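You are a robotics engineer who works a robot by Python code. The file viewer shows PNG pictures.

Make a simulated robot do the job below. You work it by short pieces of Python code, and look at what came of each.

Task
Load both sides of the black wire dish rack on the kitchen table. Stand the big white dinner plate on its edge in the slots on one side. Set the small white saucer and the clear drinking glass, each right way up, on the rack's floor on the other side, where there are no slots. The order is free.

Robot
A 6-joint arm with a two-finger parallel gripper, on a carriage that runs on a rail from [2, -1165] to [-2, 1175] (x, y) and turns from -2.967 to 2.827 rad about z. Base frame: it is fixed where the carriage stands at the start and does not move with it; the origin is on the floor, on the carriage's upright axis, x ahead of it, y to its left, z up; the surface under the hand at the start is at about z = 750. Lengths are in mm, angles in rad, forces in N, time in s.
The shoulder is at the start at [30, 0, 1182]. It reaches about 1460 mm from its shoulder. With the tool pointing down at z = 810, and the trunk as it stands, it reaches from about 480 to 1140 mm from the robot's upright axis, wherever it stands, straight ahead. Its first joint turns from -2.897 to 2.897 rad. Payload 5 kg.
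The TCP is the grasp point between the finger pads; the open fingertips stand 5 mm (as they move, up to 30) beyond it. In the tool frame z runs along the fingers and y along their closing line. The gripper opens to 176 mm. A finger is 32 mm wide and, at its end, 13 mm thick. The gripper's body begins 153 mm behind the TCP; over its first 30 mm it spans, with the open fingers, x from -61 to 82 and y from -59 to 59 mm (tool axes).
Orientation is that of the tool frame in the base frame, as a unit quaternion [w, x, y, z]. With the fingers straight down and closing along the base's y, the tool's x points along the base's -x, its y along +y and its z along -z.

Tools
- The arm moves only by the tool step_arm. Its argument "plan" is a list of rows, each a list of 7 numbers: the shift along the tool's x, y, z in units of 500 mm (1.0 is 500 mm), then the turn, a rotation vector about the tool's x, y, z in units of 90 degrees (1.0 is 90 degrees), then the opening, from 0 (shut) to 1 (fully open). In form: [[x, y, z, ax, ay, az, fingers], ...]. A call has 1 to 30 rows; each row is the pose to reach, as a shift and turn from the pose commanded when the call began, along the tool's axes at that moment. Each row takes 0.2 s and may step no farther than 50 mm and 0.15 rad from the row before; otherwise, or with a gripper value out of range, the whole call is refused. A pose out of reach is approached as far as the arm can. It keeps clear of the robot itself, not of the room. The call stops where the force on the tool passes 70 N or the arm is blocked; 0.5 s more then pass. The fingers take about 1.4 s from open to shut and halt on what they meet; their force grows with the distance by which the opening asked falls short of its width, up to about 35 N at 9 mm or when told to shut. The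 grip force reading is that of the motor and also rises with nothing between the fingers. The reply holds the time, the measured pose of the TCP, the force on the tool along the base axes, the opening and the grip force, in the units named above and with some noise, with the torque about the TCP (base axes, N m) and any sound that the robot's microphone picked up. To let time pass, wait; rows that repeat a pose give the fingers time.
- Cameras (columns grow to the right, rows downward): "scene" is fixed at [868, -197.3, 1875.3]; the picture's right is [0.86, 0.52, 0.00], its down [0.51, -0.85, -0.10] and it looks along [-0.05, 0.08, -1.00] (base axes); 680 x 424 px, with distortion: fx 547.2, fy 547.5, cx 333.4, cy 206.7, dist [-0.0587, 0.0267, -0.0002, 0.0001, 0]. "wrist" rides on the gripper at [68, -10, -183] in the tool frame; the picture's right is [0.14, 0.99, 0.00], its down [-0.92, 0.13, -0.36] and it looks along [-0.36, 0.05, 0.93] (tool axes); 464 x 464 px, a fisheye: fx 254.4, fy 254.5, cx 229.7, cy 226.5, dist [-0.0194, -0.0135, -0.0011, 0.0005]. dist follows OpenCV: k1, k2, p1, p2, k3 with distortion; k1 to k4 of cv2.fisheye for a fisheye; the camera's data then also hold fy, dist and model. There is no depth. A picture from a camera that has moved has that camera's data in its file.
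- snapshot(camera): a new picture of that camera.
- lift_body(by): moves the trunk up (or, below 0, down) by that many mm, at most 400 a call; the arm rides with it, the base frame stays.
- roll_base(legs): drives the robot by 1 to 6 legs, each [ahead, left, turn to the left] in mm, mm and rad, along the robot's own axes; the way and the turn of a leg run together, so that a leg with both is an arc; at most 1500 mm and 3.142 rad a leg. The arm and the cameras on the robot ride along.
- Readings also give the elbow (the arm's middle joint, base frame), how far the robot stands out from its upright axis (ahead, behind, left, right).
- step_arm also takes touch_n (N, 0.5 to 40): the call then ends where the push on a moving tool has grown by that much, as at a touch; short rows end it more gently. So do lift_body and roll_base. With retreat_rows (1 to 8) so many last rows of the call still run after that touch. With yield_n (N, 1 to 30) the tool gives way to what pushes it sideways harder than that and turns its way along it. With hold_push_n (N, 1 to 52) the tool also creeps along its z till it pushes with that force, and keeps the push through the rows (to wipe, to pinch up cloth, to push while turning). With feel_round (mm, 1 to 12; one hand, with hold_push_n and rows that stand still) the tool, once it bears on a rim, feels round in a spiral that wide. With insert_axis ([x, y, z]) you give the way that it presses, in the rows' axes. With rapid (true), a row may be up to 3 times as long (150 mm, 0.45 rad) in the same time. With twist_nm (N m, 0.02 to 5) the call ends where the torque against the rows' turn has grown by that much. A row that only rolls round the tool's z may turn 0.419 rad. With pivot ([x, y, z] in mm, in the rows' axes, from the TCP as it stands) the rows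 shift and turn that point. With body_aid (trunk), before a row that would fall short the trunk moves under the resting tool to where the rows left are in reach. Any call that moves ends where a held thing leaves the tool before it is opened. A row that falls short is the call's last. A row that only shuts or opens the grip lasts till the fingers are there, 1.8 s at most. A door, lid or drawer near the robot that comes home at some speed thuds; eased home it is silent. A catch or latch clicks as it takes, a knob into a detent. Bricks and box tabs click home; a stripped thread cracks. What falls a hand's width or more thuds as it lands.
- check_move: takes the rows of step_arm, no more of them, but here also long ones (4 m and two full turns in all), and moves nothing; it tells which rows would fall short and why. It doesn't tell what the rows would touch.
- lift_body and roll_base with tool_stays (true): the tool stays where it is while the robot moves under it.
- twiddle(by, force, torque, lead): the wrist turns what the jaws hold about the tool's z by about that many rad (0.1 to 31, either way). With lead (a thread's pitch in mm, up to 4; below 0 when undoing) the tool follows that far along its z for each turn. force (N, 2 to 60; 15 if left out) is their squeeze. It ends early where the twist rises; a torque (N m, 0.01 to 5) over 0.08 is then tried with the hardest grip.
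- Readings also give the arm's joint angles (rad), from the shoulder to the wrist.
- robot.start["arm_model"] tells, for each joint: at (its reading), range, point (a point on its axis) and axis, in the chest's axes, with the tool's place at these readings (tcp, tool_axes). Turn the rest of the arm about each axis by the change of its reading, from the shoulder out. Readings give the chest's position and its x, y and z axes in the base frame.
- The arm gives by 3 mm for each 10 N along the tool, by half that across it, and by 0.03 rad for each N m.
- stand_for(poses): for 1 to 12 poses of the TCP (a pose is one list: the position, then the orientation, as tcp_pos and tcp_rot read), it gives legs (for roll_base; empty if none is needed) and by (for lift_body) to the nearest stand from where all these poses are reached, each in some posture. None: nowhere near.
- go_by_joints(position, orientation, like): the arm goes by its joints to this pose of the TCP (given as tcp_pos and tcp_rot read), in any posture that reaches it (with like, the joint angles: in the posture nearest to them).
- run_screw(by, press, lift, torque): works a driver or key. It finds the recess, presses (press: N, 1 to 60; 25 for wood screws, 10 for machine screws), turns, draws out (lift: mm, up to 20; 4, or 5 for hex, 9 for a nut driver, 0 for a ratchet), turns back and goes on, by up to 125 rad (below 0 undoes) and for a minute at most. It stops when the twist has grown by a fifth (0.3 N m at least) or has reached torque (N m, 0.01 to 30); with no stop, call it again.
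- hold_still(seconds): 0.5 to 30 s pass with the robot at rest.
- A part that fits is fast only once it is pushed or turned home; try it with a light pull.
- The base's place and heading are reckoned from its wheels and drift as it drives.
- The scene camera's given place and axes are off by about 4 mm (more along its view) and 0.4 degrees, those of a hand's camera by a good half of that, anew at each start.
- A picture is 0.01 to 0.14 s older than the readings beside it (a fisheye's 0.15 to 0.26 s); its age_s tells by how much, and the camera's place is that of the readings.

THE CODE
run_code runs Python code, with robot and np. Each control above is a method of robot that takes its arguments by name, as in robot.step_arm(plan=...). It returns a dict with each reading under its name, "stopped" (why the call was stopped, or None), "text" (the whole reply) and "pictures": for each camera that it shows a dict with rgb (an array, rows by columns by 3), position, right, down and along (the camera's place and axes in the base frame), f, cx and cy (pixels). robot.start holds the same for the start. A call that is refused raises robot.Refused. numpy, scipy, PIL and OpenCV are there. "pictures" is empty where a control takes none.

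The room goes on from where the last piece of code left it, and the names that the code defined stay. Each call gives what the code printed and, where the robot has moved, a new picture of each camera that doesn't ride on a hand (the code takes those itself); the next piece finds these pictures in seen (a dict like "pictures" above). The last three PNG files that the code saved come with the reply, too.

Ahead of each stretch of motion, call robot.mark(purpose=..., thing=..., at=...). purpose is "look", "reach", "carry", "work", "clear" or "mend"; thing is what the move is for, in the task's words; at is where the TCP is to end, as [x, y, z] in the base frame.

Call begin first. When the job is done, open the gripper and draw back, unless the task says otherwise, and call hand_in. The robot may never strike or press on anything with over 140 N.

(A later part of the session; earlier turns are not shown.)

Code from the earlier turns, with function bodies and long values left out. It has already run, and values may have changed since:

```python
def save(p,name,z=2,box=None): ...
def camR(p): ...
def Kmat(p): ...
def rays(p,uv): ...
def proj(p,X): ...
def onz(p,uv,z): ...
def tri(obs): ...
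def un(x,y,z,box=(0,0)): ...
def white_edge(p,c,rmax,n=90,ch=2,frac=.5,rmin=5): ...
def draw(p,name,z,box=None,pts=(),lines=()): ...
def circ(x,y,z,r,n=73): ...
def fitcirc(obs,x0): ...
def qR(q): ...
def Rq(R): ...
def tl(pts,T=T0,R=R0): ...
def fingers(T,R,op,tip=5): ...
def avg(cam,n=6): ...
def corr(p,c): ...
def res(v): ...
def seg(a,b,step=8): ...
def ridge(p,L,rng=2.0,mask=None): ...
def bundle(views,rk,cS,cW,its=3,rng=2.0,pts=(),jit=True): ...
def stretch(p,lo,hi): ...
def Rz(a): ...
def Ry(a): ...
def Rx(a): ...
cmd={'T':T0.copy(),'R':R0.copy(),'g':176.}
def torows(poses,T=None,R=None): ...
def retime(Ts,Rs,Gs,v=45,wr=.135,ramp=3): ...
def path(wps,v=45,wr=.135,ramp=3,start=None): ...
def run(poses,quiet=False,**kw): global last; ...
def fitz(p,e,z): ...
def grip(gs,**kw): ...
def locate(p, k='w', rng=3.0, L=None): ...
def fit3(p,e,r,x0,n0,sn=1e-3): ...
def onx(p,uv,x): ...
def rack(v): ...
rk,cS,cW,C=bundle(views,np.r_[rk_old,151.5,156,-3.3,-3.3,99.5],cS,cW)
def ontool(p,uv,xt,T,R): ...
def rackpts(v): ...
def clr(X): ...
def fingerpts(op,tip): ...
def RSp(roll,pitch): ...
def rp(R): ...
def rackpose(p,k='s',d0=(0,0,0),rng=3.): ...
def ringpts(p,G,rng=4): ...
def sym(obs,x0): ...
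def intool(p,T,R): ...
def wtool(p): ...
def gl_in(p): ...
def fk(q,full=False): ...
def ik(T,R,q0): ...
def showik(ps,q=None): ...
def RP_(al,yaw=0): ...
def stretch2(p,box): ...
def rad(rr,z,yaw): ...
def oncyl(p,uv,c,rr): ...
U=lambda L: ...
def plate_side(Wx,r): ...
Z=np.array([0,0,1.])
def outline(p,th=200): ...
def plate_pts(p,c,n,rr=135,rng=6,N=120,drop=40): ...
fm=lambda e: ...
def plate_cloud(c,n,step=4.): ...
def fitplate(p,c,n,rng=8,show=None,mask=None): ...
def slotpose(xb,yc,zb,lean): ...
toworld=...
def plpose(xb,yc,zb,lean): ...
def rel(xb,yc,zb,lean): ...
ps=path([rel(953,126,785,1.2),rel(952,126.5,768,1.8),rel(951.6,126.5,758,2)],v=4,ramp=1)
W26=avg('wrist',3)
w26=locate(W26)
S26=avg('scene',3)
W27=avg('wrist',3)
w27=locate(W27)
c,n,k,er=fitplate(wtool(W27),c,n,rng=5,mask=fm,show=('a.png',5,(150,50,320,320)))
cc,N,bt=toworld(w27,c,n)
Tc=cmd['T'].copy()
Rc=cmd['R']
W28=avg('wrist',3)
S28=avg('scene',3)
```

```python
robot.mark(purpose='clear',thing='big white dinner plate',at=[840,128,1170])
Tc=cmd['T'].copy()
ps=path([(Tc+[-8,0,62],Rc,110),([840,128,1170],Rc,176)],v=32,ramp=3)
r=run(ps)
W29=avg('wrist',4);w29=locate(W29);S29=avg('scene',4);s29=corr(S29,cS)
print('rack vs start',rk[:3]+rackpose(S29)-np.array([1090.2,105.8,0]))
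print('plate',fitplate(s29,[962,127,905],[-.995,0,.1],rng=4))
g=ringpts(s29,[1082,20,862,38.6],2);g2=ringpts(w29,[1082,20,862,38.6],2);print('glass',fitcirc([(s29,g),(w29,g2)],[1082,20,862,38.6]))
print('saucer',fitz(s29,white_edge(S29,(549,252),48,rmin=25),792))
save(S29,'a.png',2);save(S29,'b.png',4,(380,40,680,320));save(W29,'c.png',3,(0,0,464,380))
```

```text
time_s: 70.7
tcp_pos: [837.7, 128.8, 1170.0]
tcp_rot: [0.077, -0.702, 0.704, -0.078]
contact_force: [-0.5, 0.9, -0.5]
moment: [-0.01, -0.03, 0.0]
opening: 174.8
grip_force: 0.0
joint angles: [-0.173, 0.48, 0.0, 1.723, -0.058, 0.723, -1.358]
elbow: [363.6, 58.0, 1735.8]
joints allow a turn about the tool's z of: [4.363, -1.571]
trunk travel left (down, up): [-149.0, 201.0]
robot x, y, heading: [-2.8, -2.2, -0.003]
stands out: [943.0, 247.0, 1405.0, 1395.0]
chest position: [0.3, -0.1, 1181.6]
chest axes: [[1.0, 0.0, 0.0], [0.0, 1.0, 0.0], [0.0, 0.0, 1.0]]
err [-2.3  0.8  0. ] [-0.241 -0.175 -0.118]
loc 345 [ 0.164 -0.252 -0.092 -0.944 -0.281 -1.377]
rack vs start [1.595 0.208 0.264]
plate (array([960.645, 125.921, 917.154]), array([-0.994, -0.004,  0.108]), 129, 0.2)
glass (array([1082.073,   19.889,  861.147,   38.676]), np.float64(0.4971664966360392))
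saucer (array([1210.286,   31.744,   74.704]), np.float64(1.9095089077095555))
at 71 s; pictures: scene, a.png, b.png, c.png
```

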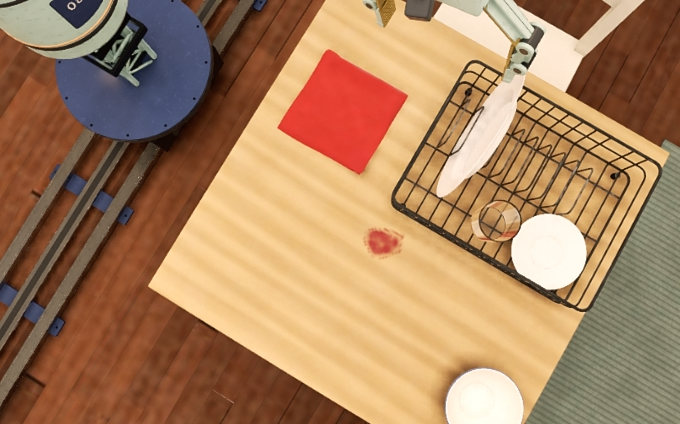

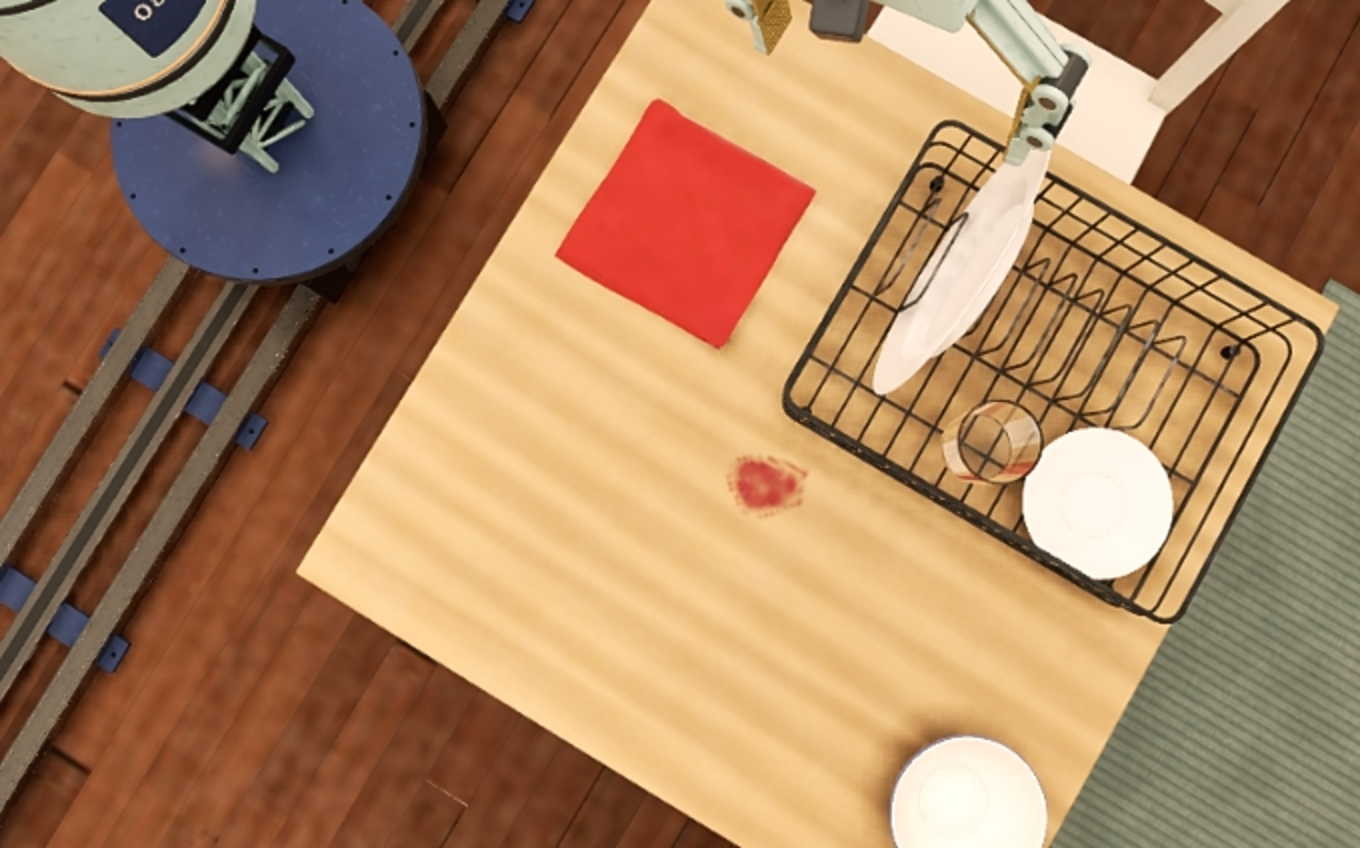

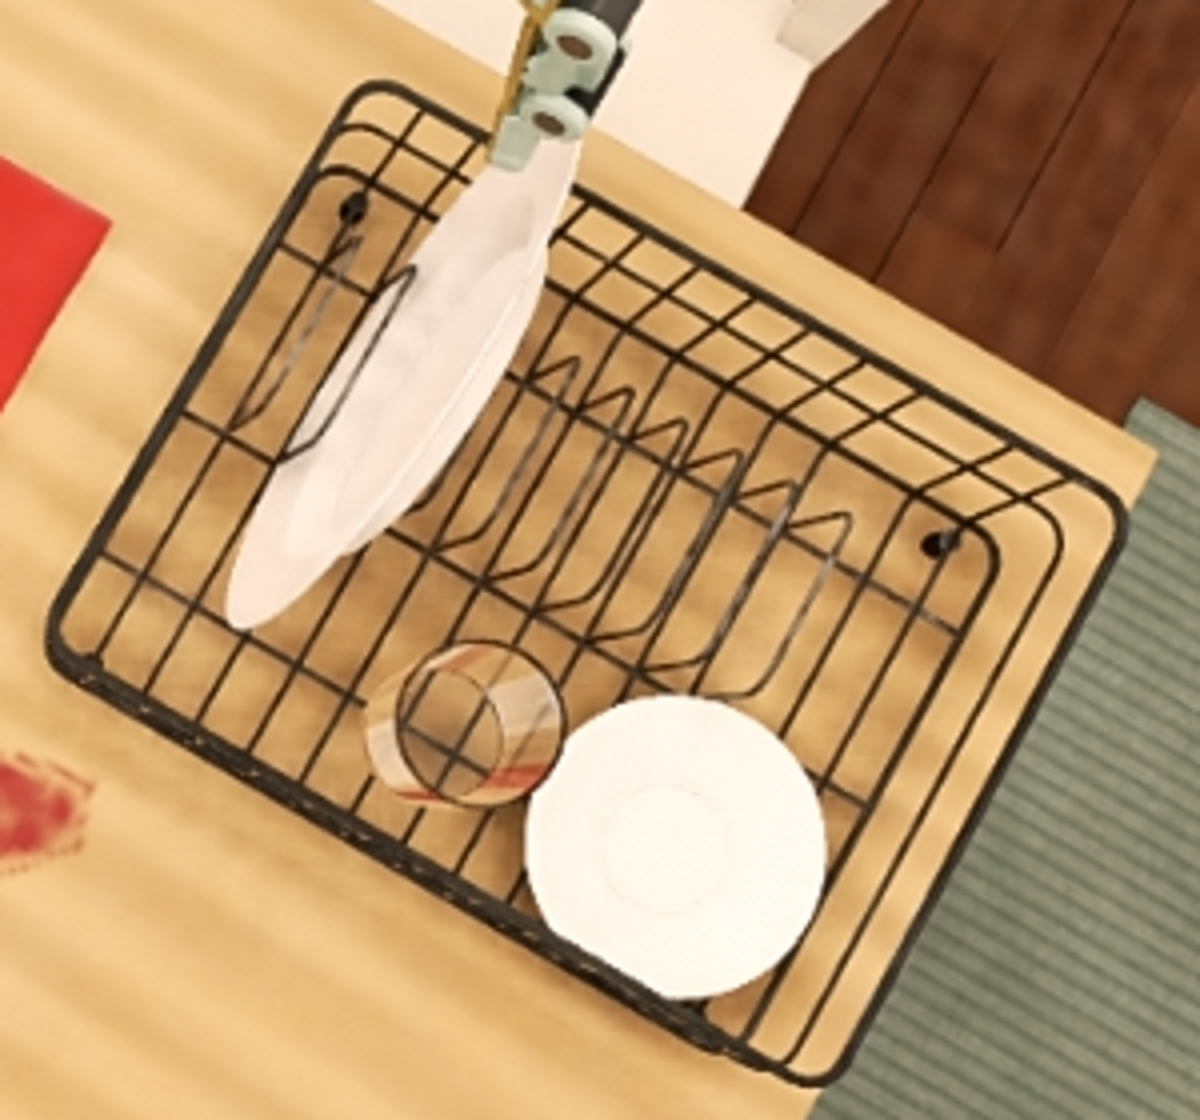

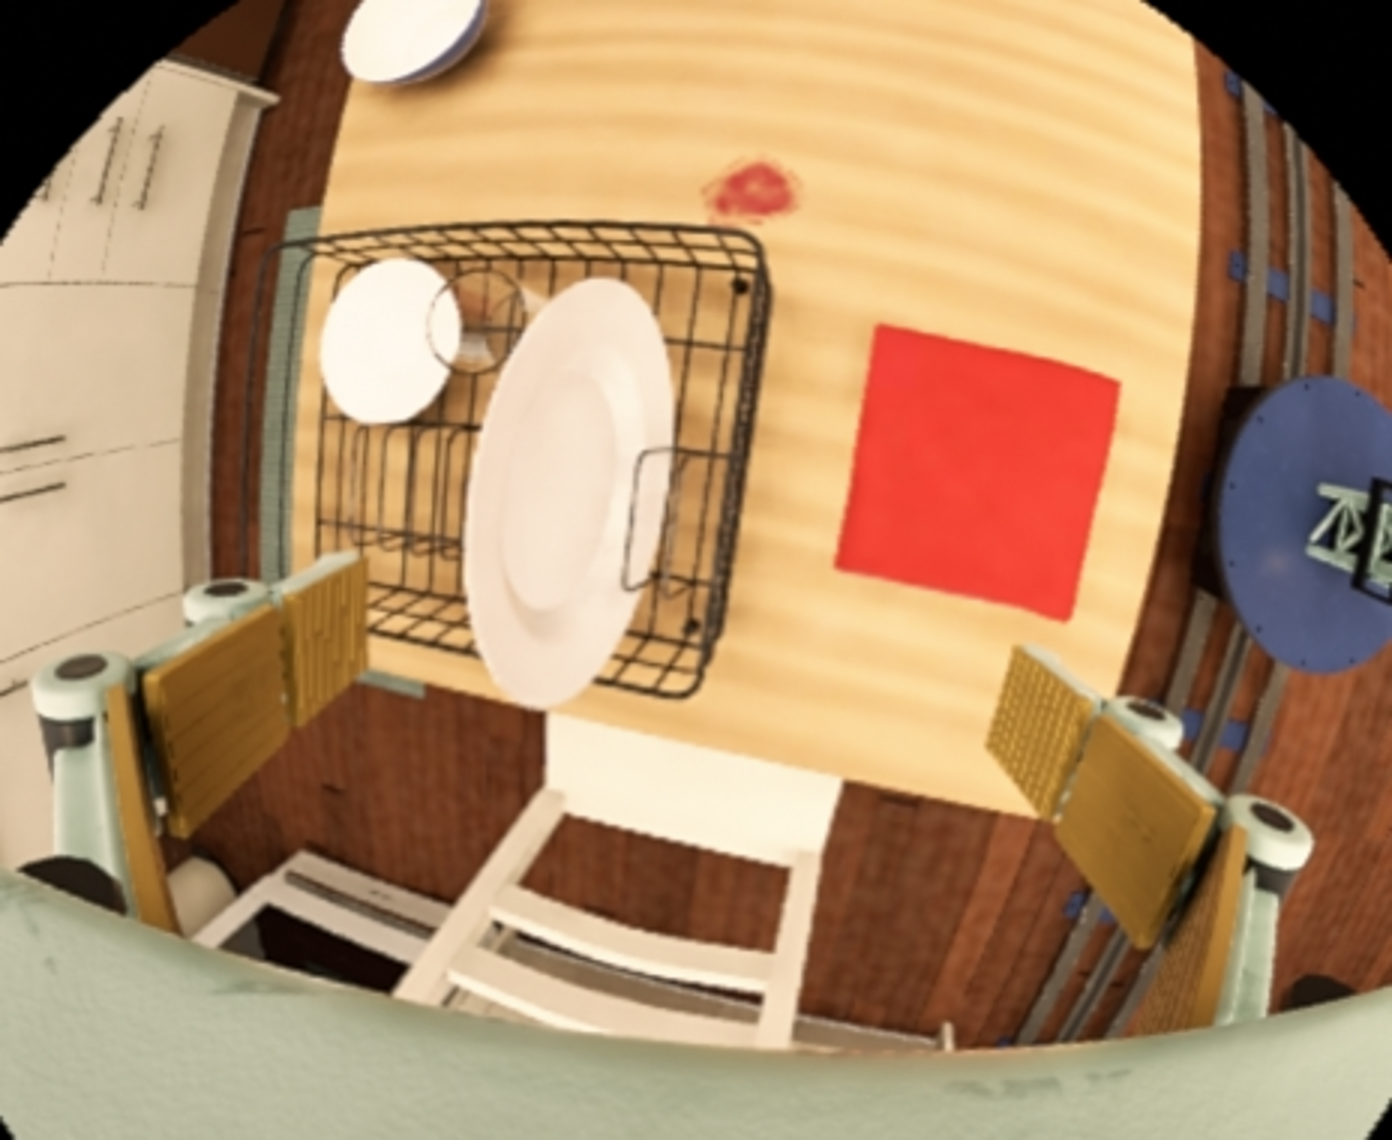

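```python
c,n,k,er=fitplate(w29,[962,127,905],[-.994,0,.108],rng=4);up=Z-n*n[2];print(c,n,k,er,'bottom',c-135*up/np.linalg.norm(up),'lean',np.degrees(np.arcsin(n[2])))
S30=avg('scene',4)
print(np.abs(S30['rgb'][150:300,425:600].astype(float)-S28['rgb'][150:300,425:600]).mean())
print(fitplate(corr(S30,cS),[962,127,905],[-.995,0,.1],rng=4))
```

```text
[960.988 128.619 906.74 ] [-0.994 -0.001  0.109] 189 0.11 bottom [946.325 128.599 772.539] lean 6.23580395015797
1.4843936507936508
(array([960.627, 125.889, 917.227]), array([-0.994, -0.004,  0.108]), 129, 0.2)
at 71 s; pictures: none, as the robot has not moved
```

Request:
hand_in()

```text
Handed in.
```

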